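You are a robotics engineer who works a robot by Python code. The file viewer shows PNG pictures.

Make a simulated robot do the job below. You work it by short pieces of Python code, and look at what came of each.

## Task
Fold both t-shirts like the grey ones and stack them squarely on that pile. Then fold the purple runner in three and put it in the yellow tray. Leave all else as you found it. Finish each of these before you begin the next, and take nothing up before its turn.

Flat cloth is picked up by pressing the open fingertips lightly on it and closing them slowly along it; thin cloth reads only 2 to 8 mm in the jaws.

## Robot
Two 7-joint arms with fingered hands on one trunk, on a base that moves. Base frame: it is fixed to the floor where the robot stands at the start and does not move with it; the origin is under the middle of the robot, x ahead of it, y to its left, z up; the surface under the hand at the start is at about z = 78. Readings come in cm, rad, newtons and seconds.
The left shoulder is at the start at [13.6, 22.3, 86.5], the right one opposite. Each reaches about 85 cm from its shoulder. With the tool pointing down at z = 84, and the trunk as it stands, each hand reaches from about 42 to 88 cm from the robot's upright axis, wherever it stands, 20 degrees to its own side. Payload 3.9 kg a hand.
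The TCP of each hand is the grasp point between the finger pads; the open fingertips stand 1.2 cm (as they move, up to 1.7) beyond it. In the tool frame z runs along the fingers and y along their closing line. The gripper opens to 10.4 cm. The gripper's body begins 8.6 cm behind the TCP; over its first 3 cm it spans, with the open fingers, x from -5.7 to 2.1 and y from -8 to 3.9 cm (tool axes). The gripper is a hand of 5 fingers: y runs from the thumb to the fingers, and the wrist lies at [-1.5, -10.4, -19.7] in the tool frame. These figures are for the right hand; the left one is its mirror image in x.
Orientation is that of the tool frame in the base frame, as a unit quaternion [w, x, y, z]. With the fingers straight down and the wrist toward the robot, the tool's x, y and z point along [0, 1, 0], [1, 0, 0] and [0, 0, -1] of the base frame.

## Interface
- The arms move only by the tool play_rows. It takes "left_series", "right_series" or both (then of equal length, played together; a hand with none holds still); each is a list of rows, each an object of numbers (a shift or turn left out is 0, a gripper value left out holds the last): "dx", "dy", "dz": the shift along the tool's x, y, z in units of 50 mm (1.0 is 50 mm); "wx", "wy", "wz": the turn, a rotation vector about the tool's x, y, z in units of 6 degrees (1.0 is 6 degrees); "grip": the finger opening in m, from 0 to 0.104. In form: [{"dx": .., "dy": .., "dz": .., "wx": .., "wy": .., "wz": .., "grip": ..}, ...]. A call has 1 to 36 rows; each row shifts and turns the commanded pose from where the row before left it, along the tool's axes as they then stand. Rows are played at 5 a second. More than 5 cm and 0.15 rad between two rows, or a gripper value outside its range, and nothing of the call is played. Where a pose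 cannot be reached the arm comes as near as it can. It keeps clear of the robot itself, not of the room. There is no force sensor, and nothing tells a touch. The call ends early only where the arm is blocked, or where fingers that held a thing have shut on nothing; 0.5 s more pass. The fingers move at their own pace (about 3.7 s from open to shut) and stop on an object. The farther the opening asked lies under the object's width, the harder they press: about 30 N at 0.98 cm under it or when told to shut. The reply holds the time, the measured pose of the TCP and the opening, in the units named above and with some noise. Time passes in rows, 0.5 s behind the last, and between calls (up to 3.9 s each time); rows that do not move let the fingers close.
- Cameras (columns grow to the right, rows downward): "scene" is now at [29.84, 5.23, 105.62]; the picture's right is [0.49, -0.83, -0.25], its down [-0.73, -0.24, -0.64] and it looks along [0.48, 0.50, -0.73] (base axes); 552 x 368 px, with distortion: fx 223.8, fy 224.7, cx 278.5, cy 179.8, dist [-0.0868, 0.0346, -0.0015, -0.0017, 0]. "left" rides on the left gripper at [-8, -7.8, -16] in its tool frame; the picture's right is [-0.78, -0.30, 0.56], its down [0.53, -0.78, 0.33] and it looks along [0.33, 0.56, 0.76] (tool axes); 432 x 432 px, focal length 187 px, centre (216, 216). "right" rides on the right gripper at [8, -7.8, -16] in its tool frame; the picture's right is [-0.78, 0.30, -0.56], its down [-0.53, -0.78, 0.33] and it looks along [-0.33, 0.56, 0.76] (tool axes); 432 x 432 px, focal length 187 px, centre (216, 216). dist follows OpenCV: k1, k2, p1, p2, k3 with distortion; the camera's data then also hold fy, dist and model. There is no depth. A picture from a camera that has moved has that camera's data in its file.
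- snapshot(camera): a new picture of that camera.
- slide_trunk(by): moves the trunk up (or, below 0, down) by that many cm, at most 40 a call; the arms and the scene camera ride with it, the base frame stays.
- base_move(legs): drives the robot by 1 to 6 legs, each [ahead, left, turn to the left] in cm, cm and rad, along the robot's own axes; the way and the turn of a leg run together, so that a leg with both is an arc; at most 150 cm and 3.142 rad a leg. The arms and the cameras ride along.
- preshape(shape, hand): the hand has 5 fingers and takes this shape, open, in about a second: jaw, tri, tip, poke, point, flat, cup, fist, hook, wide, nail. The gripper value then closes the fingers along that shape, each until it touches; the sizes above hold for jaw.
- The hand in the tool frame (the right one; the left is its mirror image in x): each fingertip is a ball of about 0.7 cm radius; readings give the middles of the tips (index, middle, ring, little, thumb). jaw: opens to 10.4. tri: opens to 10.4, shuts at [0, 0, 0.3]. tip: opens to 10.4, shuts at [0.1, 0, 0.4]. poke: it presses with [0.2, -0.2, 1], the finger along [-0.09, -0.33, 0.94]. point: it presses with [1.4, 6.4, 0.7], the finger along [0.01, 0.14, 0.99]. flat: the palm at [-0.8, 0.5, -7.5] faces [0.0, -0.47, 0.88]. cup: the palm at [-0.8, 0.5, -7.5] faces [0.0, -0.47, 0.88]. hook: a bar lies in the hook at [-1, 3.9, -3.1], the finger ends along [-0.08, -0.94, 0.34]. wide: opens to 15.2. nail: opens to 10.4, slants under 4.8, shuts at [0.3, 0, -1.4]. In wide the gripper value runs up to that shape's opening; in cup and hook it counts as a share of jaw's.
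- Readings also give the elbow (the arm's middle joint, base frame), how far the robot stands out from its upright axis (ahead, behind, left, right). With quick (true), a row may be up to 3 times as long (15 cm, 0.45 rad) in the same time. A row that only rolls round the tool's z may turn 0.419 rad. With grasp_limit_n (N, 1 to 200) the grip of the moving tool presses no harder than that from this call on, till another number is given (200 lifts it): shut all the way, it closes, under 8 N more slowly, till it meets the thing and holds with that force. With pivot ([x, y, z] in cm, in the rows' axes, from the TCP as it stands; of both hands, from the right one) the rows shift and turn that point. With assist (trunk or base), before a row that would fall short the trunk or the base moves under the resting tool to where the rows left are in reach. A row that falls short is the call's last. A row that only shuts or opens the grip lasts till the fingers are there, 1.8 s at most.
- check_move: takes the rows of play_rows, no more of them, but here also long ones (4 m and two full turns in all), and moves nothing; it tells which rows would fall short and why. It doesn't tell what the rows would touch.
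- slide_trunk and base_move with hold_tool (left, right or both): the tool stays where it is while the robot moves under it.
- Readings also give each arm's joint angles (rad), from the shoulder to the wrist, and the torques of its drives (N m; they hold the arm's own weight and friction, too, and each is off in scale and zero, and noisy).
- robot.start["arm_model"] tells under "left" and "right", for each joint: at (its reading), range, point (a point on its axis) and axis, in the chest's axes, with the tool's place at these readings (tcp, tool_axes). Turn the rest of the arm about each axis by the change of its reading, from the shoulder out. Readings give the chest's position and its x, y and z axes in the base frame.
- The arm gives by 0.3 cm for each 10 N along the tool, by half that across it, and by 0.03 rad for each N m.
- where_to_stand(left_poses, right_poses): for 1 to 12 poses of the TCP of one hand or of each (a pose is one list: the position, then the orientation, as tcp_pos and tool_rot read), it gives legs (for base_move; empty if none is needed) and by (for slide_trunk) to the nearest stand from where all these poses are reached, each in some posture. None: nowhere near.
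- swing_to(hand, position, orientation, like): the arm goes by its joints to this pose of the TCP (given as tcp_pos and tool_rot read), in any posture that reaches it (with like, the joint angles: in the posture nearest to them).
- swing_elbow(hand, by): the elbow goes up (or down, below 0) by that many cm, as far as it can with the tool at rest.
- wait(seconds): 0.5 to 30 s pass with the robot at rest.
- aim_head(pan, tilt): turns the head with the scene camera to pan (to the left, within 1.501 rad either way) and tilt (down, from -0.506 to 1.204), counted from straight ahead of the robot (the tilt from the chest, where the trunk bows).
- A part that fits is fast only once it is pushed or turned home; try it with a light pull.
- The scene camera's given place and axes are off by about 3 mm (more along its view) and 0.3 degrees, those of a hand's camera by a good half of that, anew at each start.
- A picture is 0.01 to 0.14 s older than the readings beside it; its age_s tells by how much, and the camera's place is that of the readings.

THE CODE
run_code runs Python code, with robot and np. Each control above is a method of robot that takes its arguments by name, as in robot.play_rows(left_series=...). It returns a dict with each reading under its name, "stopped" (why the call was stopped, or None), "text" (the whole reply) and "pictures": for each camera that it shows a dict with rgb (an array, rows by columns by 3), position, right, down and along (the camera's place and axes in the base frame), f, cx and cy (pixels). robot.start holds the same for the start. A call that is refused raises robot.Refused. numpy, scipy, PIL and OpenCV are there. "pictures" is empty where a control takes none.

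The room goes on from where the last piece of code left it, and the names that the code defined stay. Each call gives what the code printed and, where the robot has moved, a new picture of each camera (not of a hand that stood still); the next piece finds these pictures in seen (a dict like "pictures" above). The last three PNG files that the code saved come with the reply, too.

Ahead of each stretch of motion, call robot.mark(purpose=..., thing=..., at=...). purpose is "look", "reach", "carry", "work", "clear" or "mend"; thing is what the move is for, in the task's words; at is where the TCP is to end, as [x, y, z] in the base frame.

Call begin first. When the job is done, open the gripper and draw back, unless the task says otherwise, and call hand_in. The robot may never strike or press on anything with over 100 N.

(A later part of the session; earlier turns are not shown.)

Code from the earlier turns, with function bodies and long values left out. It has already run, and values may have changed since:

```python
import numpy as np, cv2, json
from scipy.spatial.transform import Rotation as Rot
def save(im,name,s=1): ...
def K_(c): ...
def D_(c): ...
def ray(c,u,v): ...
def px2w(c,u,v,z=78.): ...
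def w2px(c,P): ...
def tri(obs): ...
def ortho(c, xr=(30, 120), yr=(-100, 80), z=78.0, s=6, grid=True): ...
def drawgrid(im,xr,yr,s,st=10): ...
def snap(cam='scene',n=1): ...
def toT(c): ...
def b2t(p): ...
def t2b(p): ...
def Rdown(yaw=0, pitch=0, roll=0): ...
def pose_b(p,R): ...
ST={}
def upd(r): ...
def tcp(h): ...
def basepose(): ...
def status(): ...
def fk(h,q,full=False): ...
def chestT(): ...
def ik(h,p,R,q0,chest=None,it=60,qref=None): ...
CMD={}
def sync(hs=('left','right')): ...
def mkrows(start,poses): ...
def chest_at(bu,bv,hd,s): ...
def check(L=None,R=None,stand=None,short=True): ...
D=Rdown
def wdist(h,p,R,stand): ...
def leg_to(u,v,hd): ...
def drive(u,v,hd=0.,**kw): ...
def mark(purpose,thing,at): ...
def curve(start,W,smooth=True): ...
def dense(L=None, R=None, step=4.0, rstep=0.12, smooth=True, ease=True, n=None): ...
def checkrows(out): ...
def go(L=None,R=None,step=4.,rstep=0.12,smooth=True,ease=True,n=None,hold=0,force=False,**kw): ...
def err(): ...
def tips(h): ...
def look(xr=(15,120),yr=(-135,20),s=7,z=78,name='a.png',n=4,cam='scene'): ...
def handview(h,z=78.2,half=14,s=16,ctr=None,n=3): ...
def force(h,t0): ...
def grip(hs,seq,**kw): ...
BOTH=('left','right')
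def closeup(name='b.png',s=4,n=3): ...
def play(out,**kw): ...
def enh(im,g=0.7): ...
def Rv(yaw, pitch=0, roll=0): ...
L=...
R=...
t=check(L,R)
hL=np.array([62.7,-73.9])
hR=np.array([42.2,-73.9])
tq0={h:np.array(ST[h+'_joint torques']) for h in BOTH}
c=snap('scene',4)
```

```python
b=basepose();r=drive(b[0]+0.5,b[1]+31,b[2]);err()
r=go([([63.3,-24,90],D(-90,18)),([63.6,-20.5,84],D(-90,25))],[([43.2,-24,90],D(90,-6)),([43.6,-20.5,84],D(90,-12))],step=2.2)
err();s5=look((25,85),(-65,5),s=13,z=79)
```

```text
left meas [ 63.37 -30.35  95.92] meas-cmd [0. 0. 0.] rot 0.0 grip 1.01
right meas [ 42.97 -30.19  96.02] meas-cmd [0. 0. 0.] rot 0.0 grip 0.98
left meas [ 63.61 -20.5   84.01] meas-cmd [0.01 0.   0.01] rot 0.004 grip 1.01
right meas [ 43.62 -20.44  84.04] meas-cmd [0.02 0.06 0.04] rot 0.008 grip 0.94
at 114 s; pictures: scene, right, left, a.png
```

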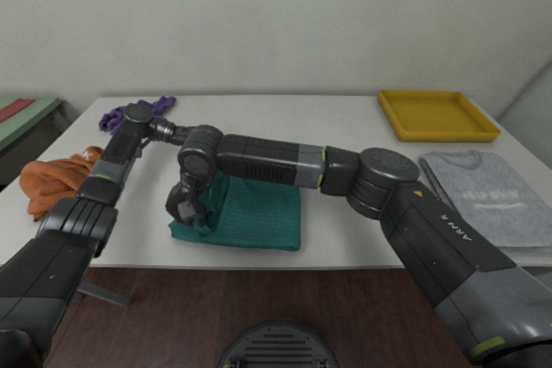

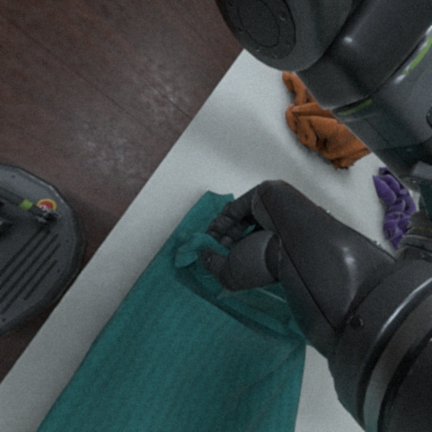

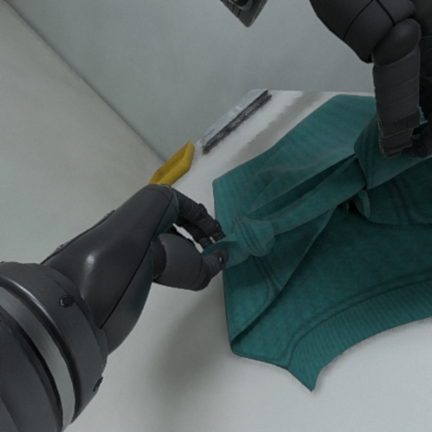

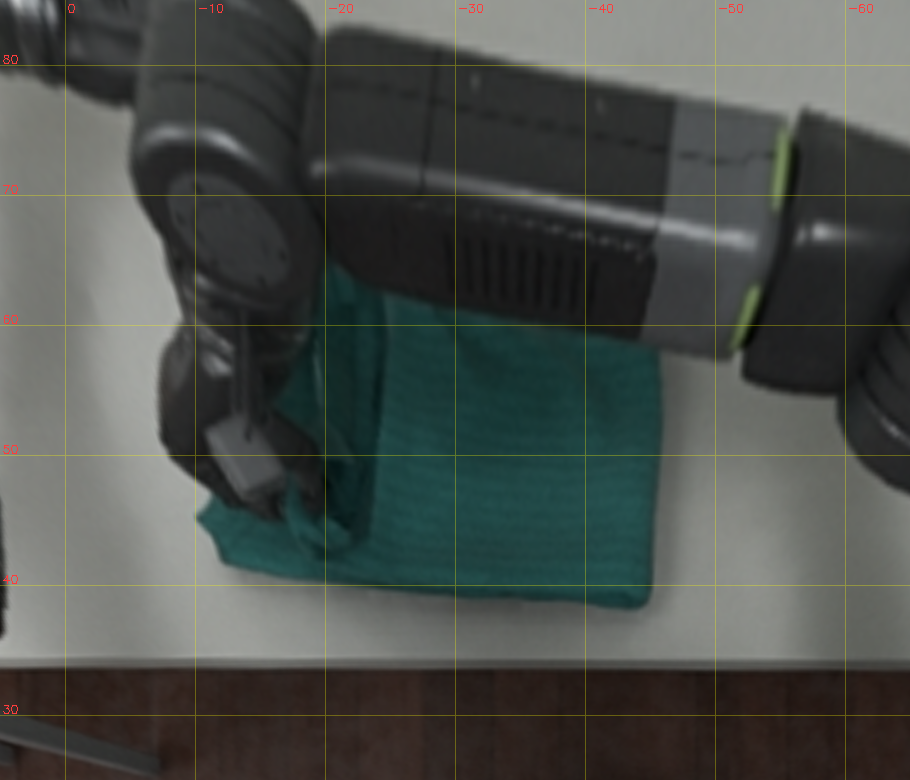

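```python
r=go([([63.8,-18.5,81.8],D(-90,5))],[([44,-18.5,81.8],D(90,0))],step=1.5)
r=grip(BOTH,[9,9]);err();s5=look((25,85),(-65,5),s=13,z=79);closeup()
```

```text
left meas [ 63.81 -18.53  81.81] meas-cmd [ 0.01 -0.03  0.01] rot 0.005 grip 8.99
right meas [ 44.06 -18.5   81.84] meas-cmd [ 0.06 -0.    0.04] rot 0.004 grip 9.03
at 120 s; pictures: scene, right, left, a.png, b.png
```

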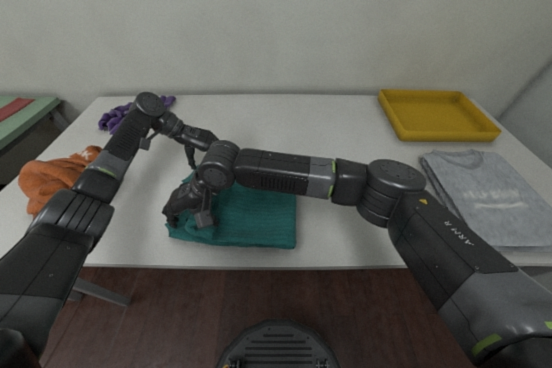

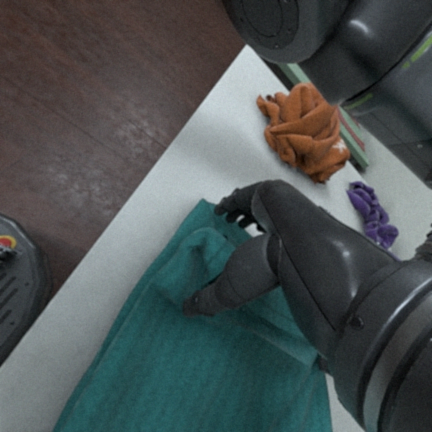

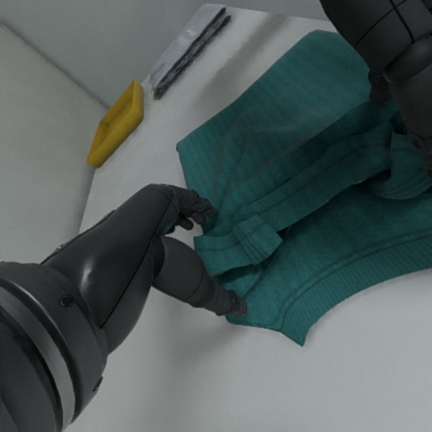

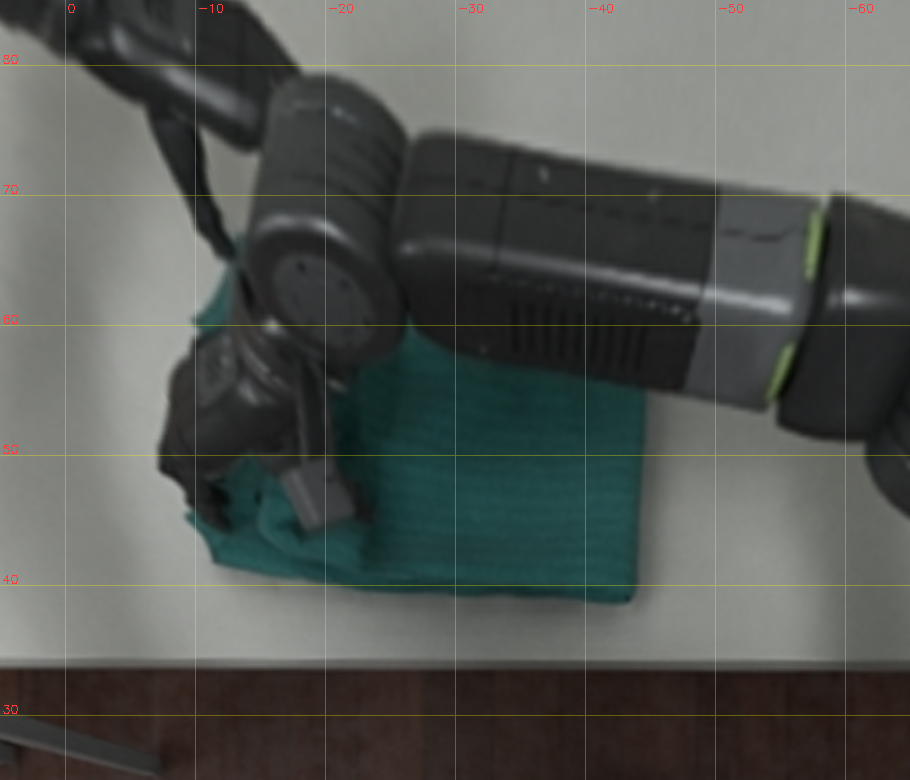

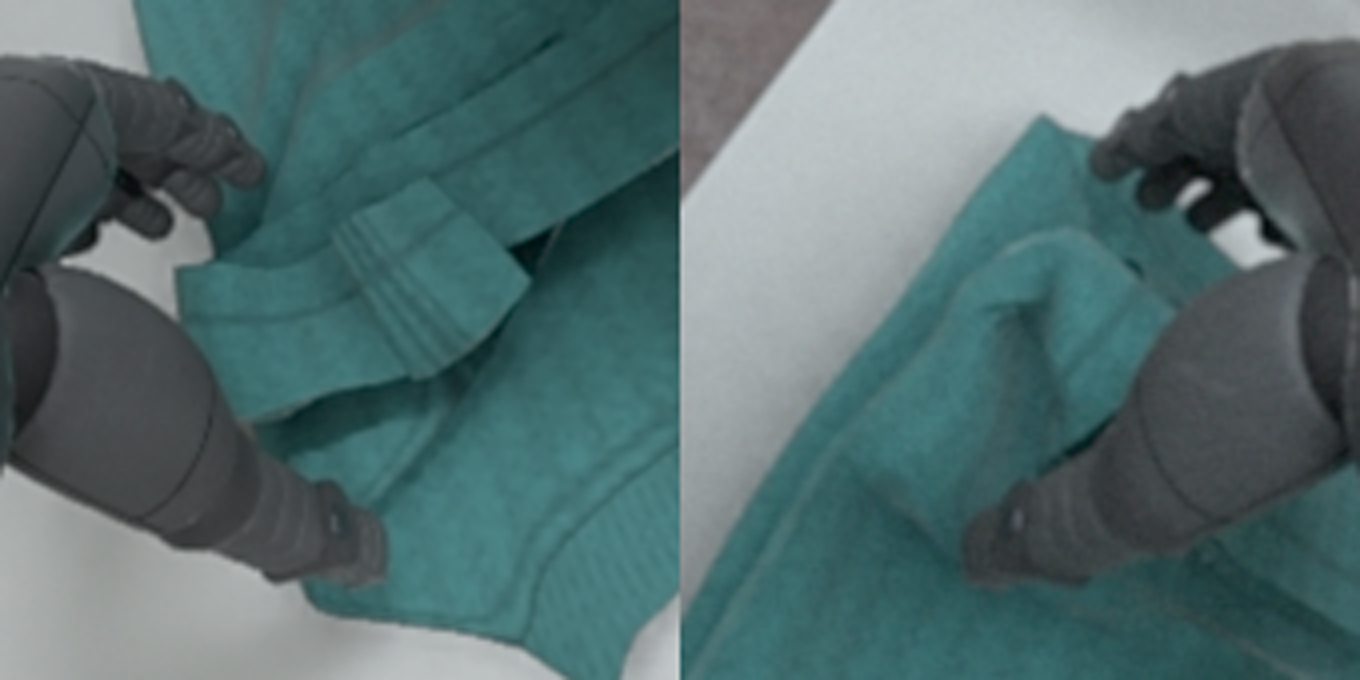

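```python
l=toT(snap('left',8));rr=toT(snap('right',8));s5=toT(snap('scene',8))
save(enh(l['rgb'][60:360,150:432],0.6),'a.png',3.7)
save(enh(rr['rgb'][170:400,110:350],0.6),'b.png',4.3)
save(np.hstack([drawgrid(enh(ortho(c,(36,70),(-32,-6),z=80.2,s=16,grid=False),.6),(36,70),(-32,-6),16,5) for c in (l,rr,s5)]),'c.png')
print(np.round(tips('left'),1),np.round(tips('right'),1))
```

```text
[[ 63.2 -23.9  81.9]
 [ 65.  -23.7  81.9]
 [ 66.6 -23.7  82.3]
 [ 68.  -23.4  83.9]
 [ 63.8 -13.3  81.1]] [[ 43.4 -13.3  81.5]
 [ 45.1 -13.3  81.5]
 [ 46.9 -13.2  81.9]
 [ 48.2 -13.5  83.4]
 [ 44.  -23.9  81.5]]
at 129 s; pictures: a.png, b.png, c.png
```

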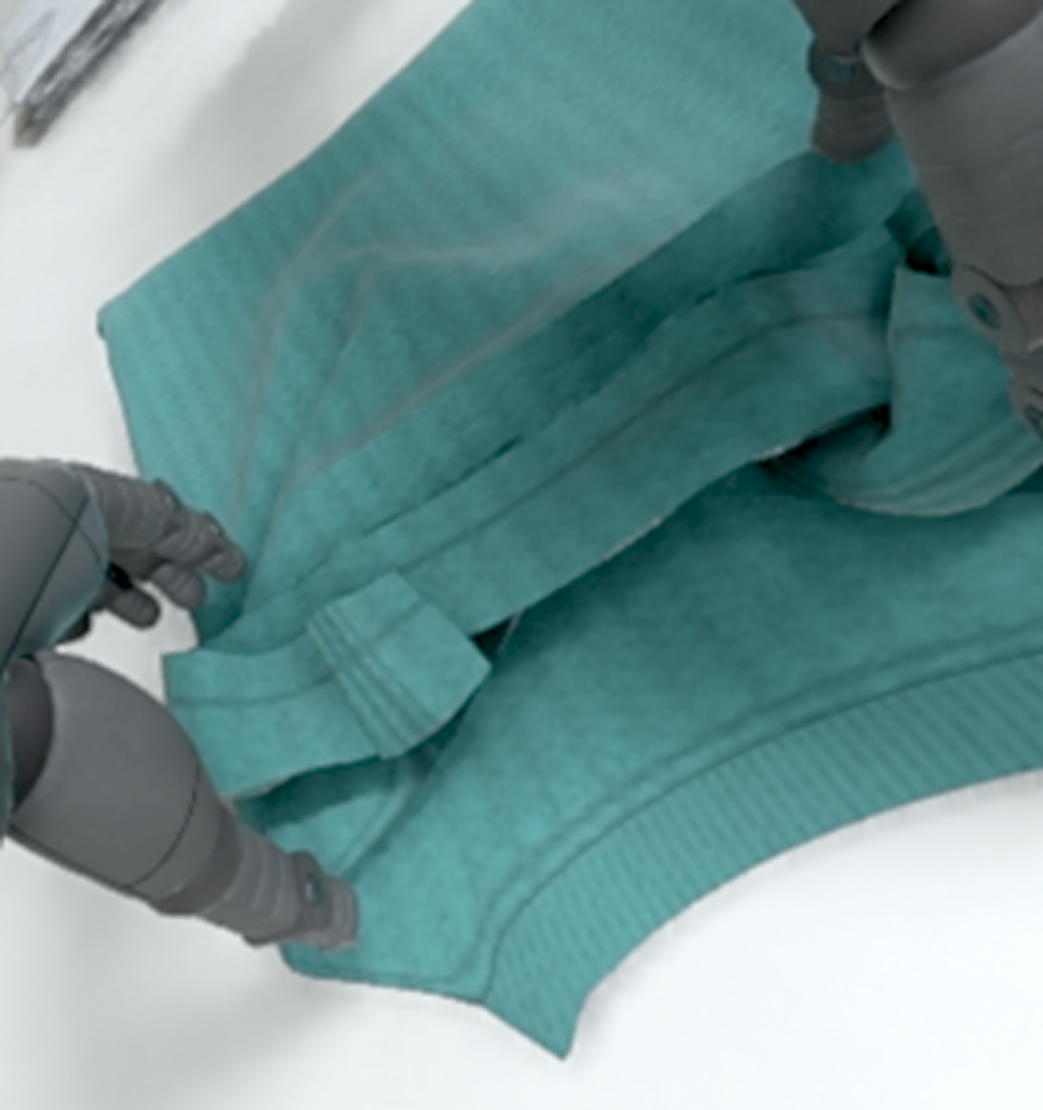

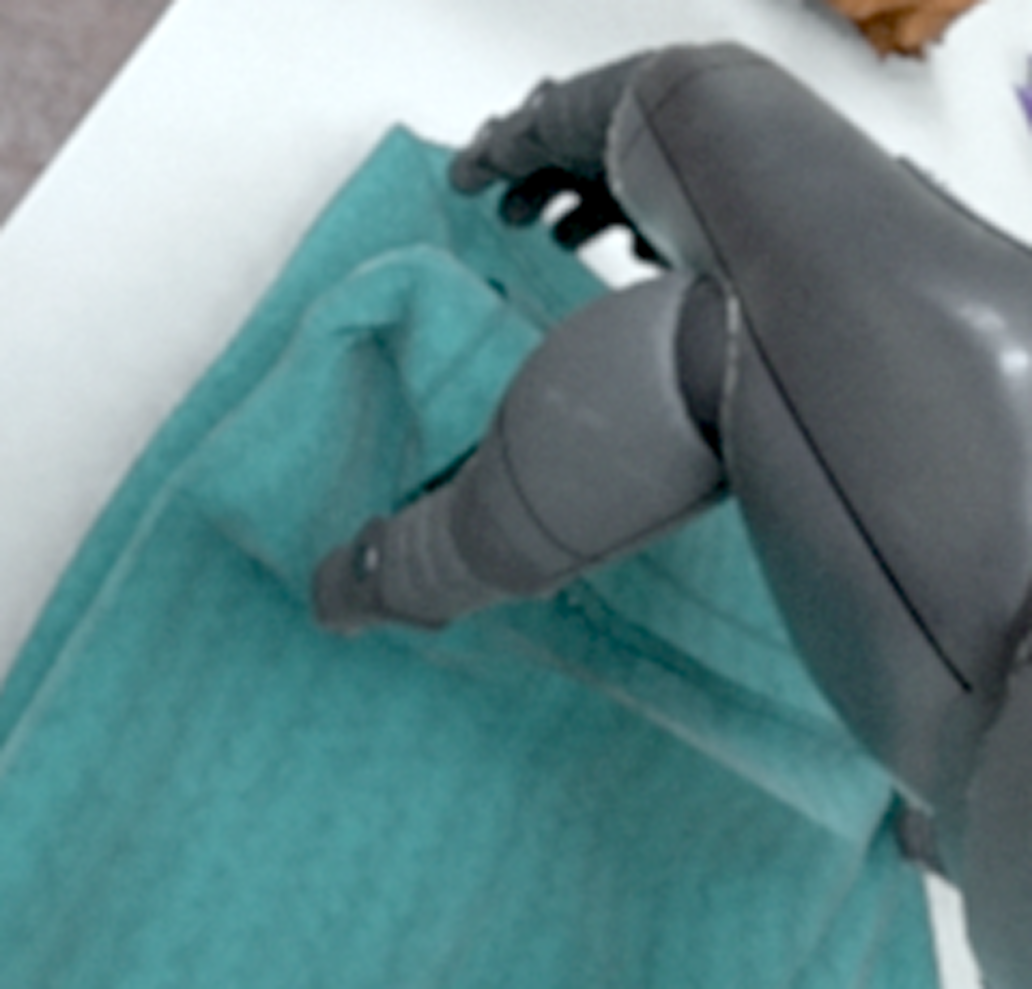

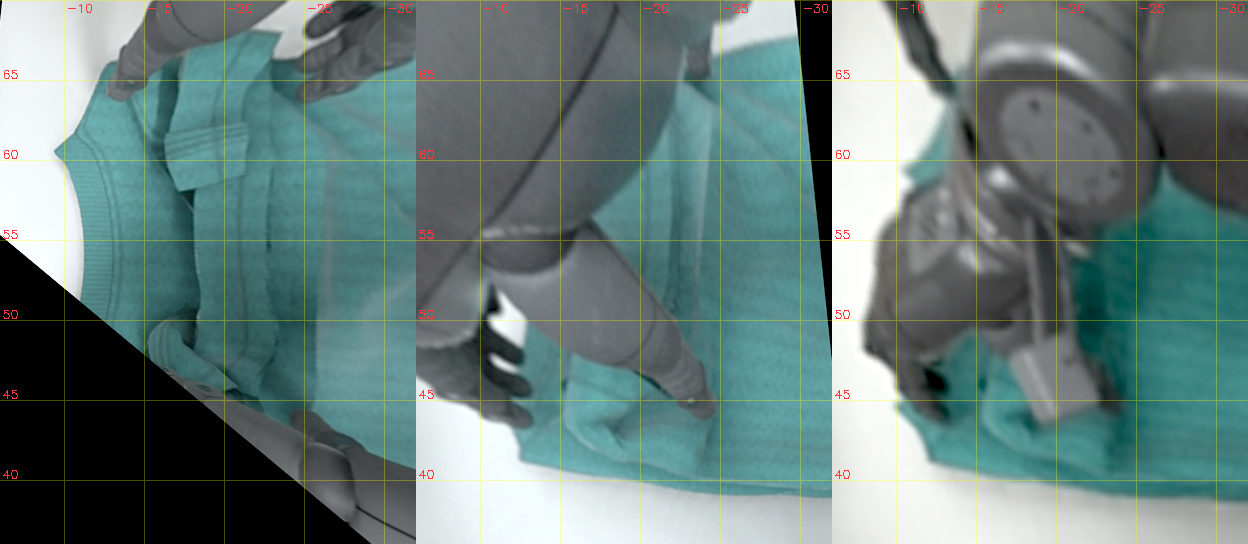

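```python
mark('work','teal t-shirt',[53,-7,82.5])
r=go([([63.3,-20.3,82.4],D(-90,-4)),([63,-20.6,81.5],D(-90,-8)),([63,-16,81.5],D(-90,-8)),([63,-11,82.0],D(-90,-8)),([63,-7,82.2],D(-90,-8))],
     [([44.2,-20.5,82.4],D(90,4)),([44.5,-21,81.45],D(90,8)),([44.5,-16,81.45],D(90,8)),([44.5,-11,82.0],D(90,8)),([44.5,-7,82.2],D(90,8))],step=1.4)
err();l=toT(snap('left',4));rr=toT(snap('right',4));s5=look((25,85),(-65,5),s=13,z=79)
save(np.hstack([enh(l['rgb'][30:330,132:432],0.6),enh(rr['rgb'][132:432,50:350],0.6)]),'b.png',2.3)
```

```text
left meas [63.   -7.04 82.26] meas-cmd [-0.   -0.04  0.06] rot 0.005 grip 8.99
right meas [44.57 -7.02 82.19] meas-cmd [ 0.07 -0.02 -0.01] rot 0.001 grip 8.96
at 134 s; pictures: scene, right, left, a.png, b.png
```

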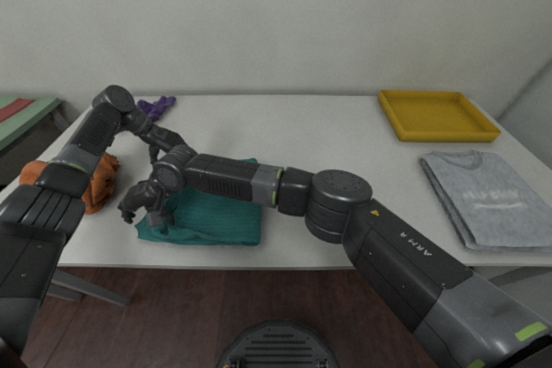

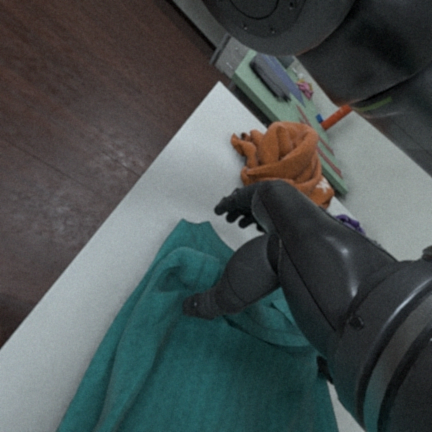

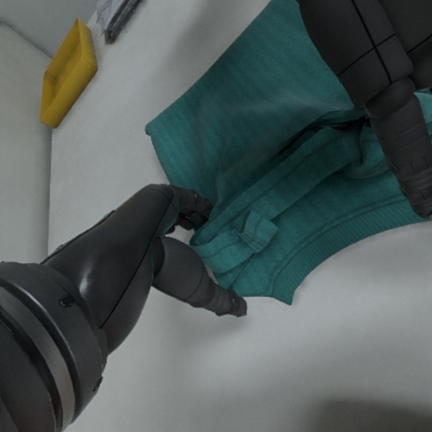

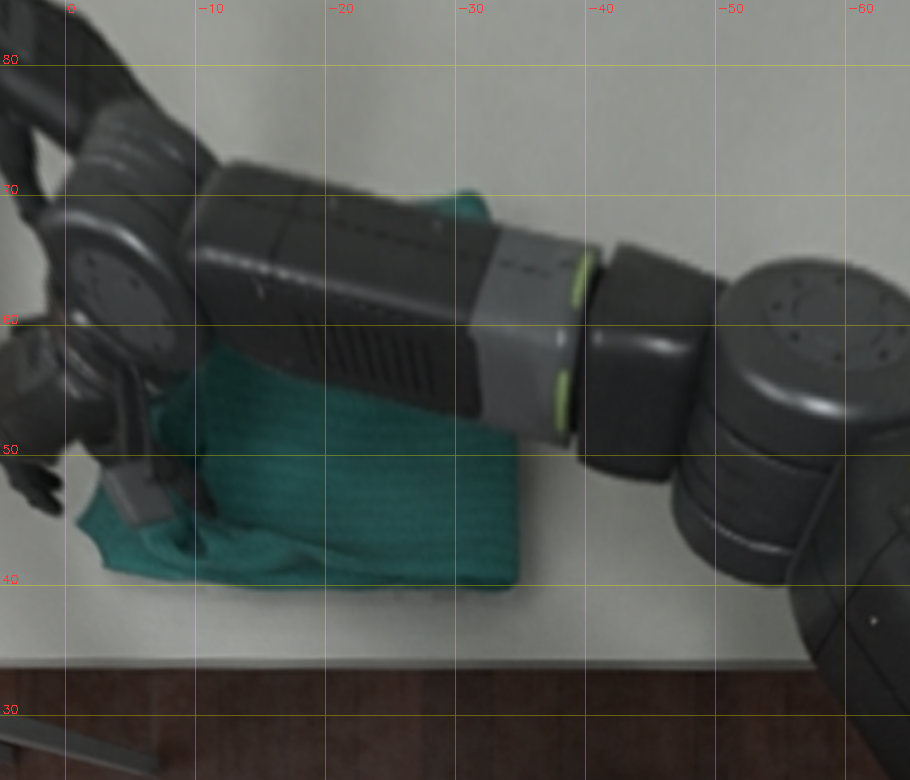

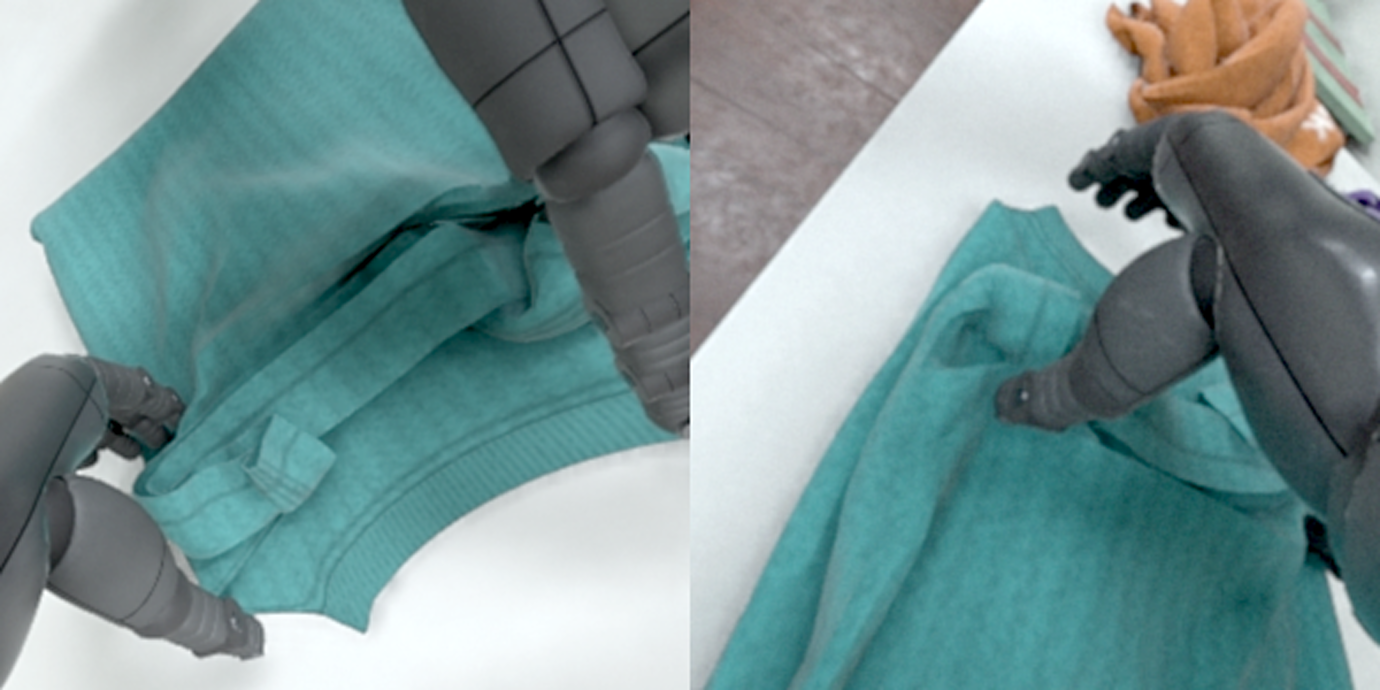

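```python
mark('clear','teal t-shirt',[52,-5,95])
r=go([([62.5,-7,88],D(-85,0)),([55,-2,95],D(-45))],[([44.5,-8,88],D(85,0)),([46,-42,95],D(45))],step=3.5,rstep=0.14)
l=toT(snap('left',6));rr=toT(snap('right',6));s5=toT(snap('scene',8))
save(np.hstack([drawgrid(enh(ortho(c,(34,76),(-42,4),z=79.3,s=11,grid=False),.6),(34,76),(-42,4),11,5) for c in (l,rr,s5)]),'c.png')
save(enh(s5['rgb'][130:270,110:300],0.6),'a.png',6)
```

```text
at 137 s; pictures: scene, right, left, c.png, a.png
```

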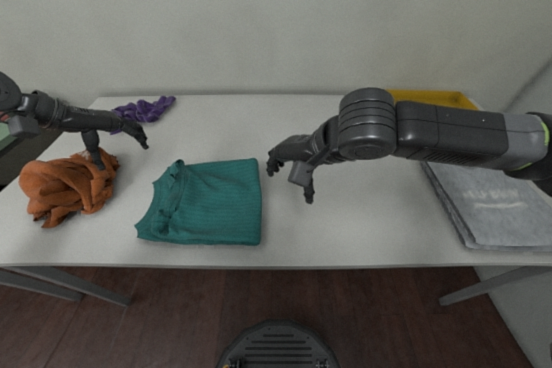

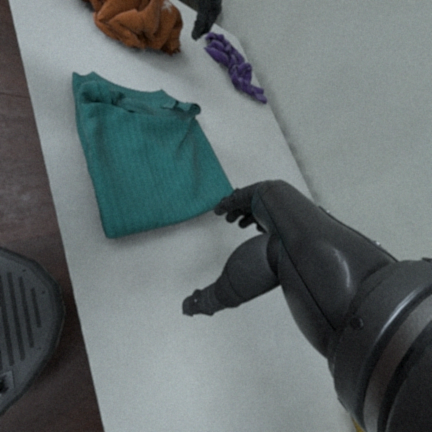

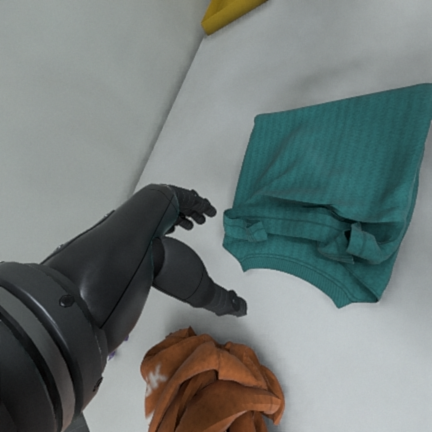

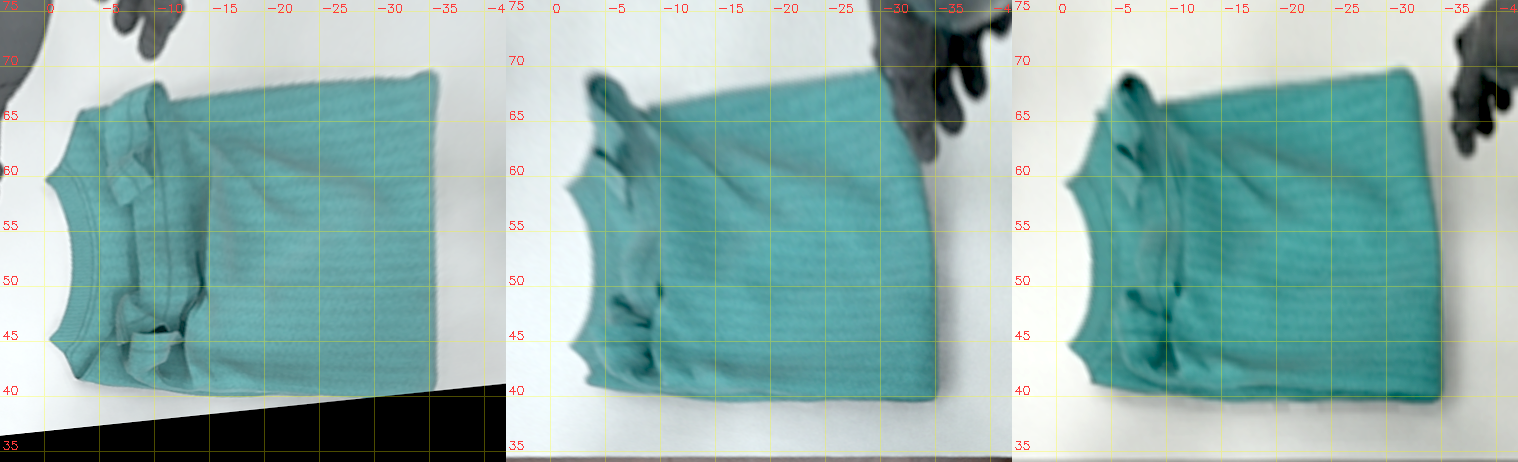

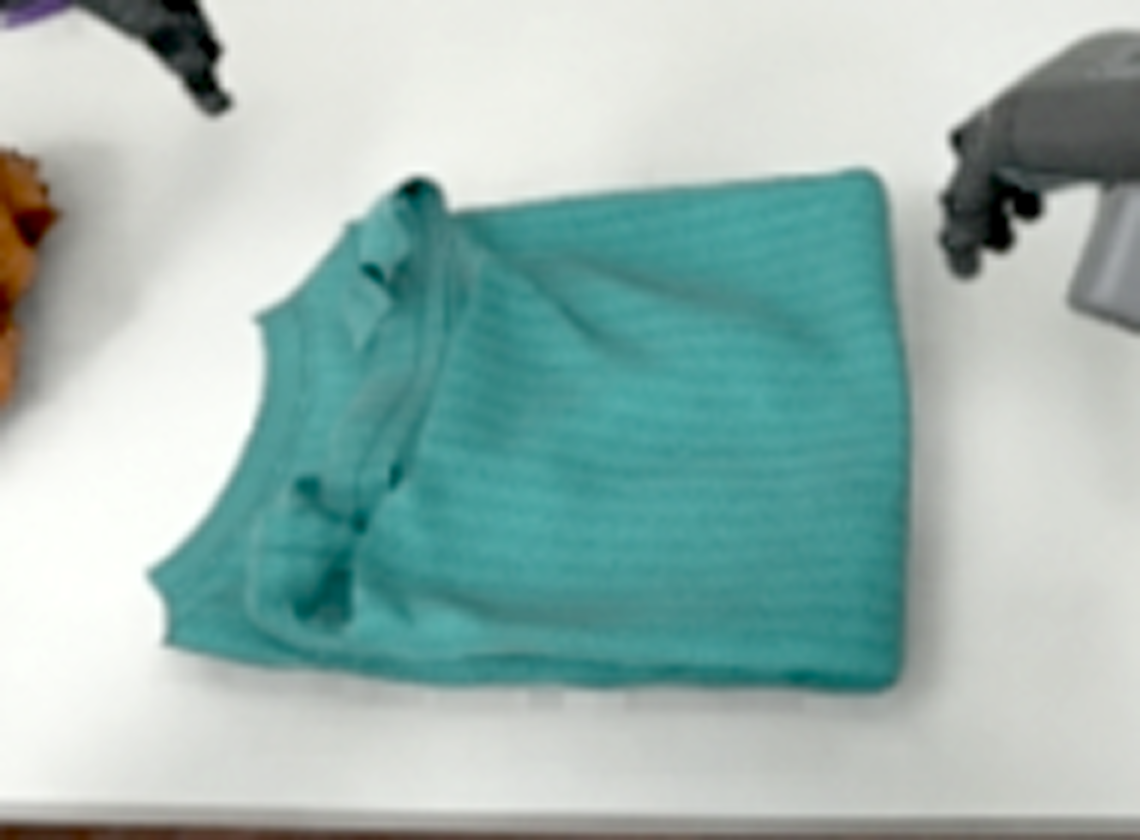

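```python
pc=np.array([53.9,-25.0])
mark('reach','teal t-shirt',[*pc,79.9])
r=go(R=[([52,-29,88],D(12),10),([*pc,82.5],D(3),10)],step=3.5,rstep=0.14)
tq0['right']=np.array(ST['right_joint torques'])
r=go(R=[([*pc,79.9],D(3))],step=1.2);err();print(force('right',tq0['right']))
```

```text
left meas [55.02 -2.02 95.02] meas-cmd [ 0.02 -0.02  0.02] rot 0.006 grip 8.99
right meas [ 53.93 -24.95  80.05] meas-cmd [0.03 0.05 0.15] rot 0.006 grip 9.55
[ 0.7 -0.7  1.3]
at 141 s; pictures: scene, right
```

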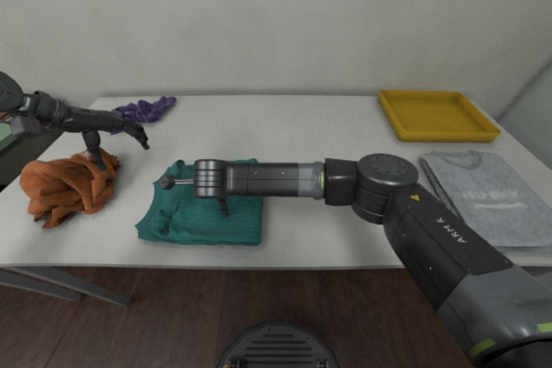

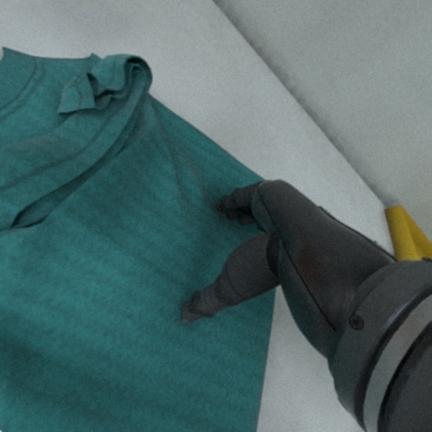

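```python
mark('work','teal t-shirt',[59,-36,79.8])
r=go(R=[([54.2,-25.6,79.8],D(7)),([57,-31,79.8],D(46))],step=2,rstep=0.08);err()
s5=look((20,85),(-65,10),s=12,z=79)
```

```text
left meas [55.03 -2.01 95.04] meas-cmd [ 0.03 -0.01  0.04] rot 0.006 grip 8.99
right meas [ 57.06 -30.85  79.95] meas-cmd [0.06 0.15 0.15] rot 0.008 grip 9.48
at 145 s; pictures: scene, right, a.png
```

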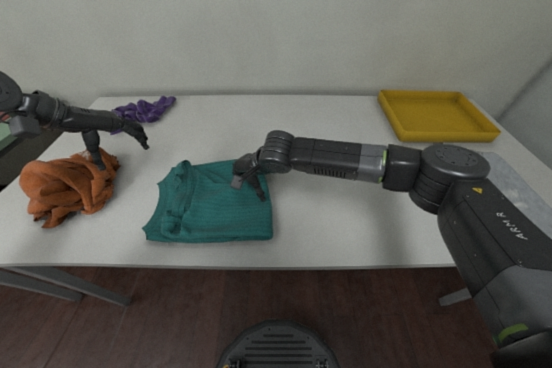

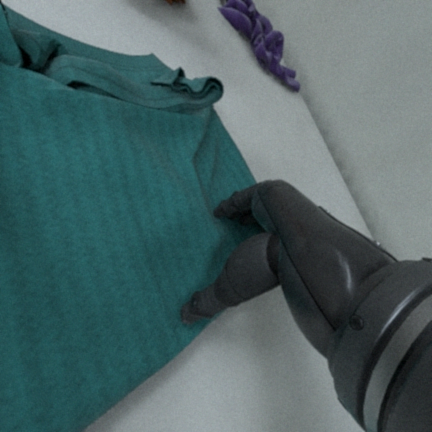

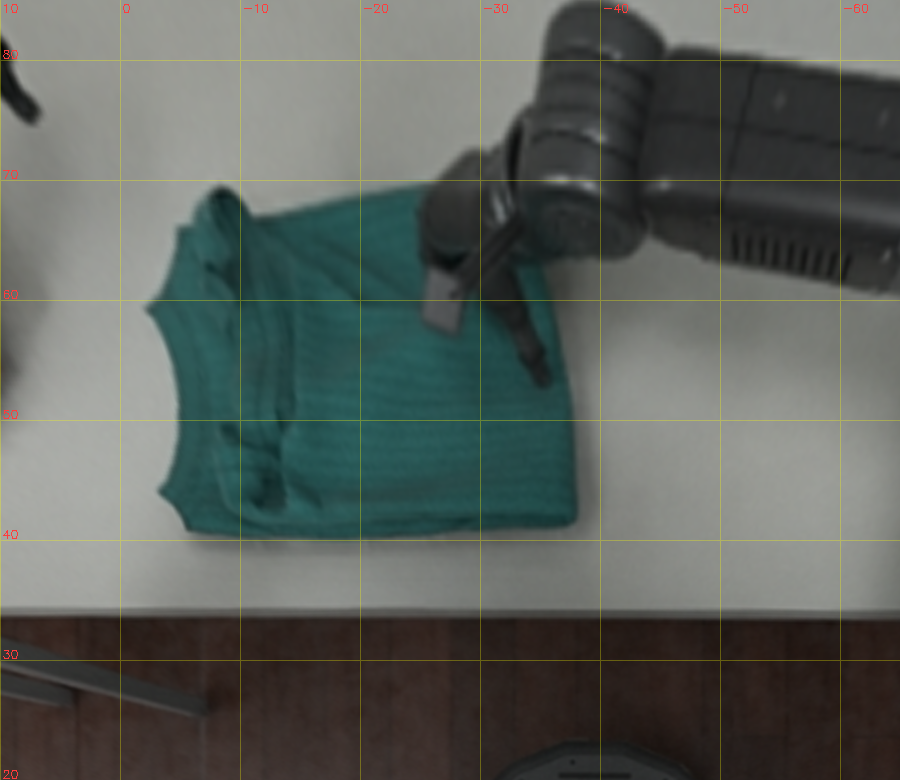

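```python
r=go(R=[([57,-31,79.68],D(46,-1.6))],step=1,n=2,ease=False);err();print(force('right',tq0['right']))
r=go(R=[([59.5,-34.5,79.68],D(72,-1.6))],step=2,rstep=0.08);err()
s5=look((20,85),(-65,10),s=12,z=79)
```

```text
left meas [55.02 -2.02 95.03] meas-cmd [ 0.02 -0.02  0.03] rot 0.006 grip 8.99
right meas [ 57.09 -30.9   79.99] meas-cmd [0.09 0.1  0.31] rot 0.014 grip 9.45
[-0.3  1.3  3.8]
left meas [55.02 -2.01 95.04] meas-cmd [ 0.02 -0.01  0.04] rot 0.006 grip 8.99
right meas [ 59.55 -34.25  79.99] meas-cmd [0.05 0.25 0.31] rot 0.018 grip 9.55
at 151 s; pictures: scene, right, a.png
```

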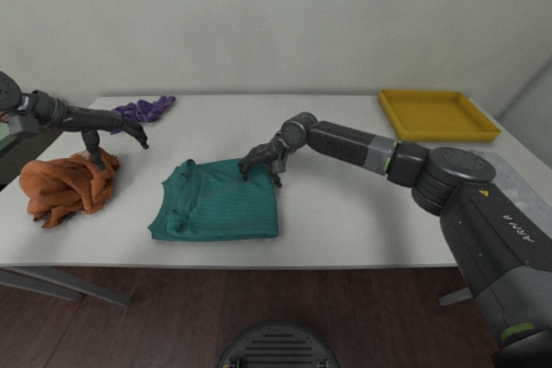

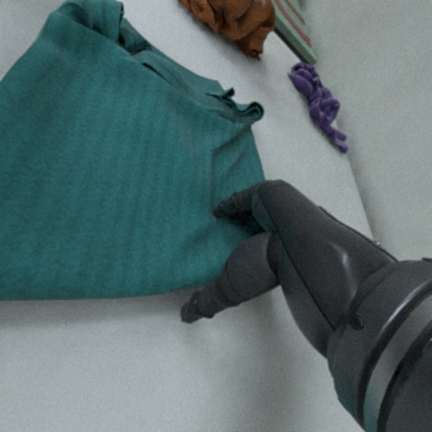

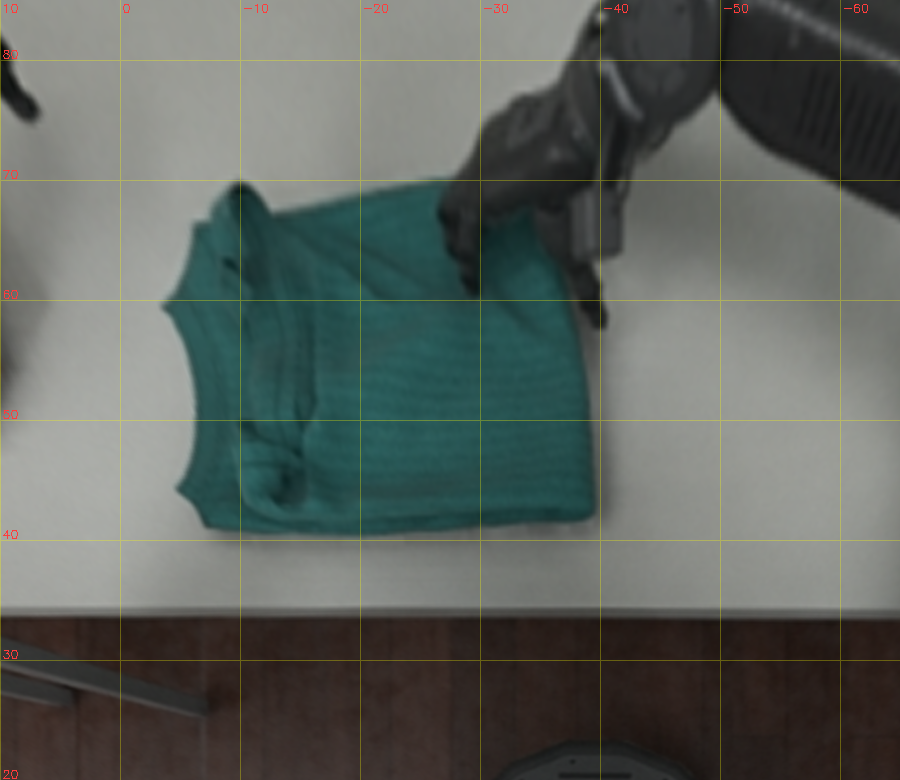

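```python
aL=np.array([62.5,-23.0]);aR=np.array([45.8,-34.0])
mark('mend','teal t-shirt',[*aR,79.9])
r=go([([57,-8,92],D(-55),1.5),([61,-18,87],D(-65),1.5),([*aL,83],D(-70),1.5)],[([59,-35,84],D(68),10),([51,-35,85],D(40),1.5),([*aR,83],D(20),1.5)],step=2.5,rstep=0.1,hold=5)
tq0={h:np.array(ST[h+'_joint torques']) for h in BOTH}
r=go([([*aL,79.9],D(-70))],[([*aR,79.75],D(20))],step=1.2);err();print([force(h,tq0[h]) for h in BOTH])
```

```text
left meas [ 62.45 -23.03  80.1 ] meas-cmd [-0.05 -0.03  0.2 ] rot 0.006 grip 1.54
right meas [ 45.82 -33.95  79.99] meas-cmd [0.02 0.05 0.24] rot 0.006 grip 1.44
[array([-1.6,  1.3,  5.3]), array([-0.9, -1.5,  6.8])]
at 156 s; pictures: scene, right, left
```

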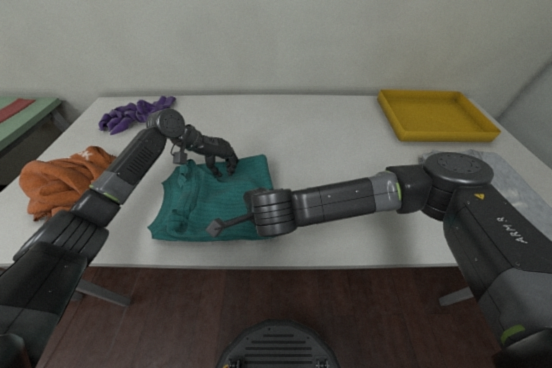

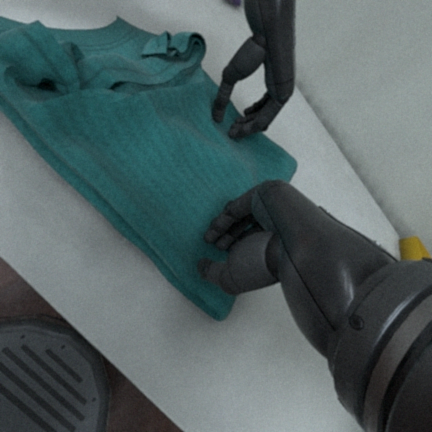

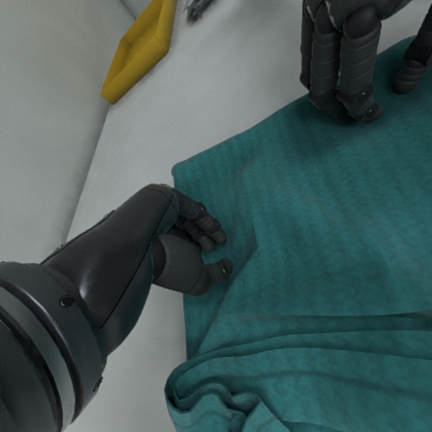

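```python
def rz(a): return Rot.from_euler('z',a,degrees=True).as_matrix()
def rigid(c0,c1,ang,n=6,base=None,hf=1.0):
    base=base or dict(CMD);out={}
    for h in BOTH:
        p,R=base[h];W=[]
        for f in np.arange(1,n+1)/n:
            c=np.r_[np.array(c0)+(np.array(c1)-np.array(c0))*f,0]
            W.append((c+rz(ang*f)@(p-np.r_[c0,0]),rz(ang*f*hf)@R))
        out[h]=W
    return out['left'],out['right']
c0=(aL+aR)/2
mark('work','teal t-shirt',[58,-36,79.8])
r=go(*rigid(c0,[57,-32],40),step=2,rstep=0.08);err()
s5=look((20,85),(-65,10),s=12,z=79)
```

```text
left meas [ 59.96 -22.49  80.11] meas-cmd [ 0.1  -0.07  0.21] rot 0.008 grip 1.26
right meas [ 54.13 -41.48  79.91] meas-cmd [-0.01  0.1   0.16] rot 0.007 grip 1.23
at 160 s; pictures: scene, right, left, a.png
```

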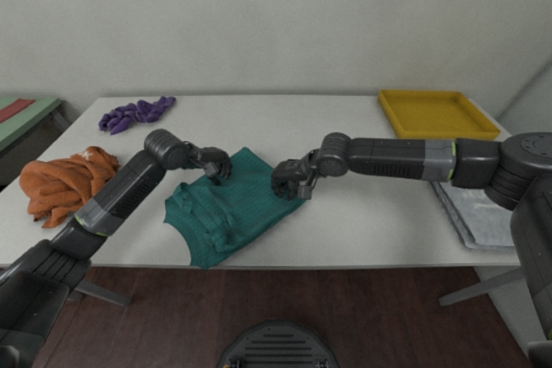

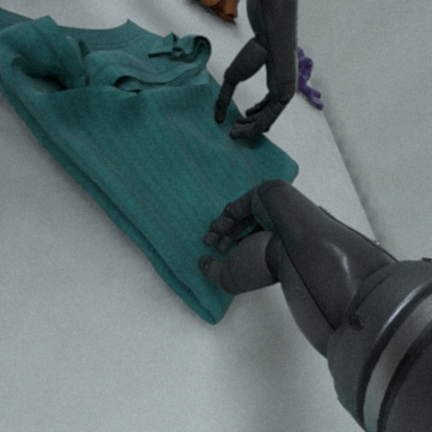

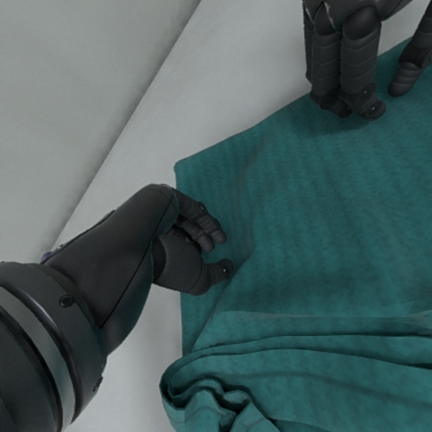

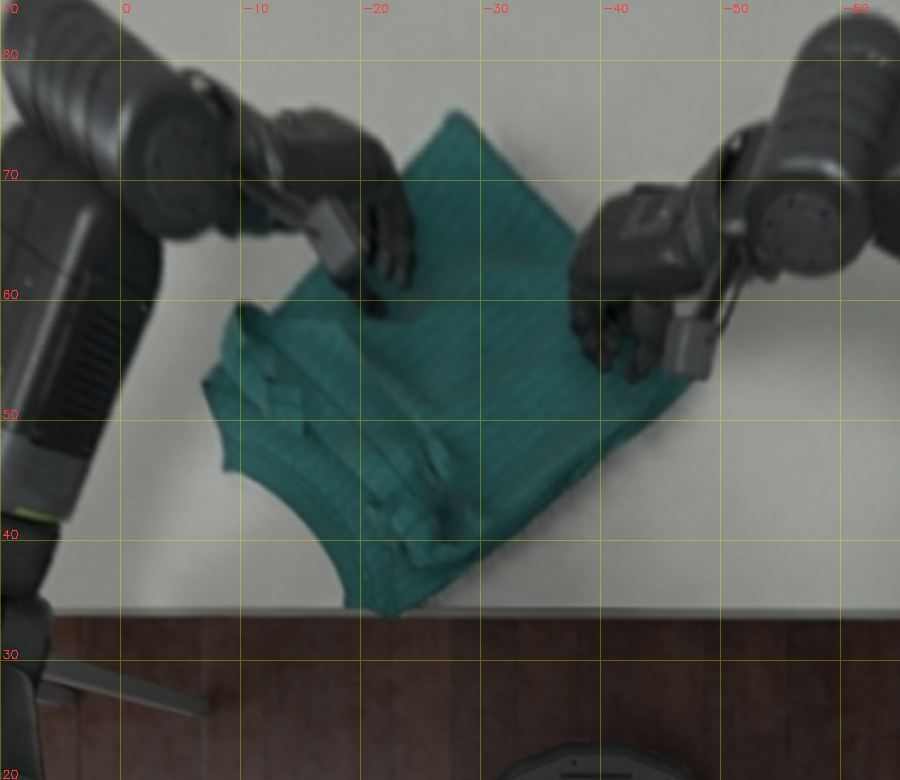

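```python
L1_,R1_=rigid([57,-32],[58,-36],45)
L2_=[(L1_[-1][0]+[-6,0,0],L1_[-1][1])];R2_=[(R1_[-1][0]+[-6,0,0],R1_[-1][1])]
r=go(L1_+L2_,R1_+R2_,step=2,rstep=0.08);err()
s5=look((15,80),(-70,0),s=12,z=79);status()
```

```text
left meas [ 47.29 -27.36  80.06] meas-cmd [ 0.05 -0.16  0.16] rot 0.006 grip 1.08
right meas [ 56.83 -44.81  79.93] meas-cmd [ 0.08 -0.01  0.18] rot 0.005 grip 1.19
t 163.7 stopped None base [ 4.7260e+00 -4.0034e+01 -8.0000e-03] chest [  4.5 -39.7 111.4] bow 5.5 trunk [-22.9, 16.2] out [62.0, 40.0, 43.0, 41.0] head [-0.002, 0.78]
left [ 47.29 -27.36  80.06] z [ 0.  0. -1.] y [0.96 0.26 0.  ] grip 1.08 elbow [25. -4. 86.] q [ 0.64  0.46 -0.85  2.19  0.14 -1.91  1.16]
right [ 56.83 -44.81  79.93] z [ 0.  0. -1.] y [-0.26  0.97  0.  ] grip 1.19 elbow [ 38. -74. 105.] q [ 1.46  0.44 -1.58  1.2   2.04 -1.13 -1.24]
at 165 s; pictures: scene, right, left, a.png
```

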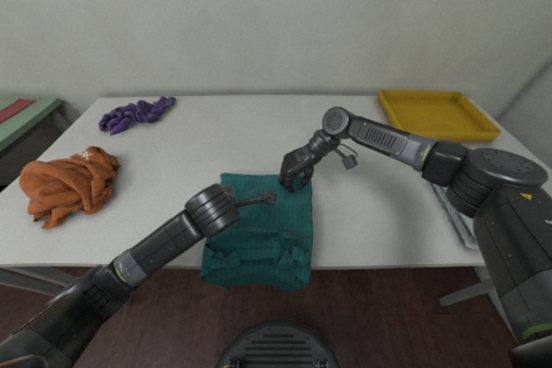

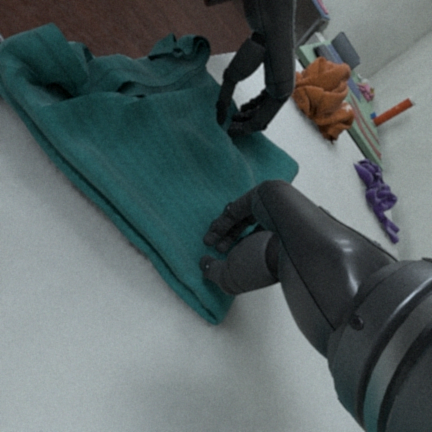

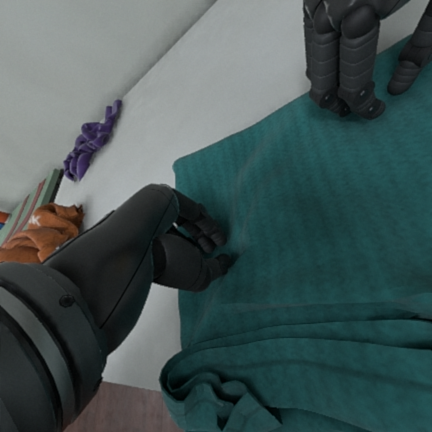

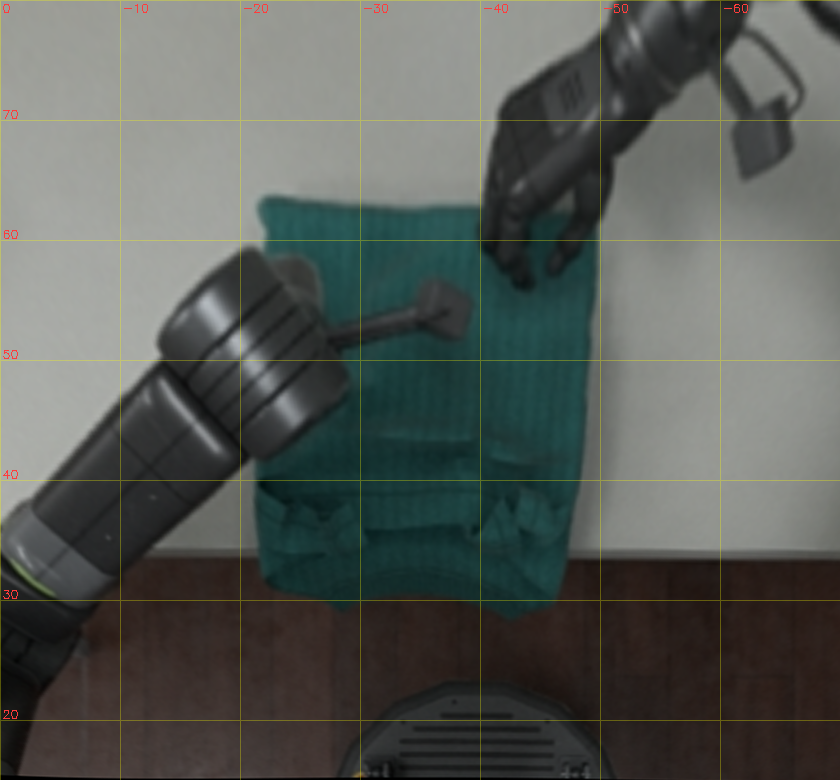

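```python
keep={h:CMD[h][0][2] for h in BOTH}
b=basepose();r=drive(b[0]-9,b[1],b[2]);status()
for h in BOTH: print(h,force(h,tq0[h]))
s5=toT(snap('scene',6));save(enh(s5['rgb'][140:330,170:350],.6),'a.png',5)
```

```text
t 166.5 stopped None base [-4.597e+00 -3.986e+01 -2.000e-03] chest [ -4.5 -39.7 111.4] bow 5.5 trunk [-23.0, 16.2] out [62.0, 40.0, 43.0, 41.0] head [-0.002, 0.78]
left [ 38.37 -27.31  80.08] z [ 0.  0. -1.] y [0.97 0.26 0.  ] grip 1.26 elbow [16. -4. 86.] q [ 0.65  0.46 -0.85  2.19  0.14 -1.91  1.16]
right [ 47.88 -44.77  79.94] z [-0.  0. -1.] y [-0.26  0.97  0.  ] grip 1.19 elbow [ 29. -74. 105.] q [ 1.46  0.43 -1.58  1.2   2.05 -1.14 -1.25]
left [ 7.7  1.7 14.2]
right [-0.1  1.7 -0. ]
at 168 s; pictures: scene, right, left, a.png
```

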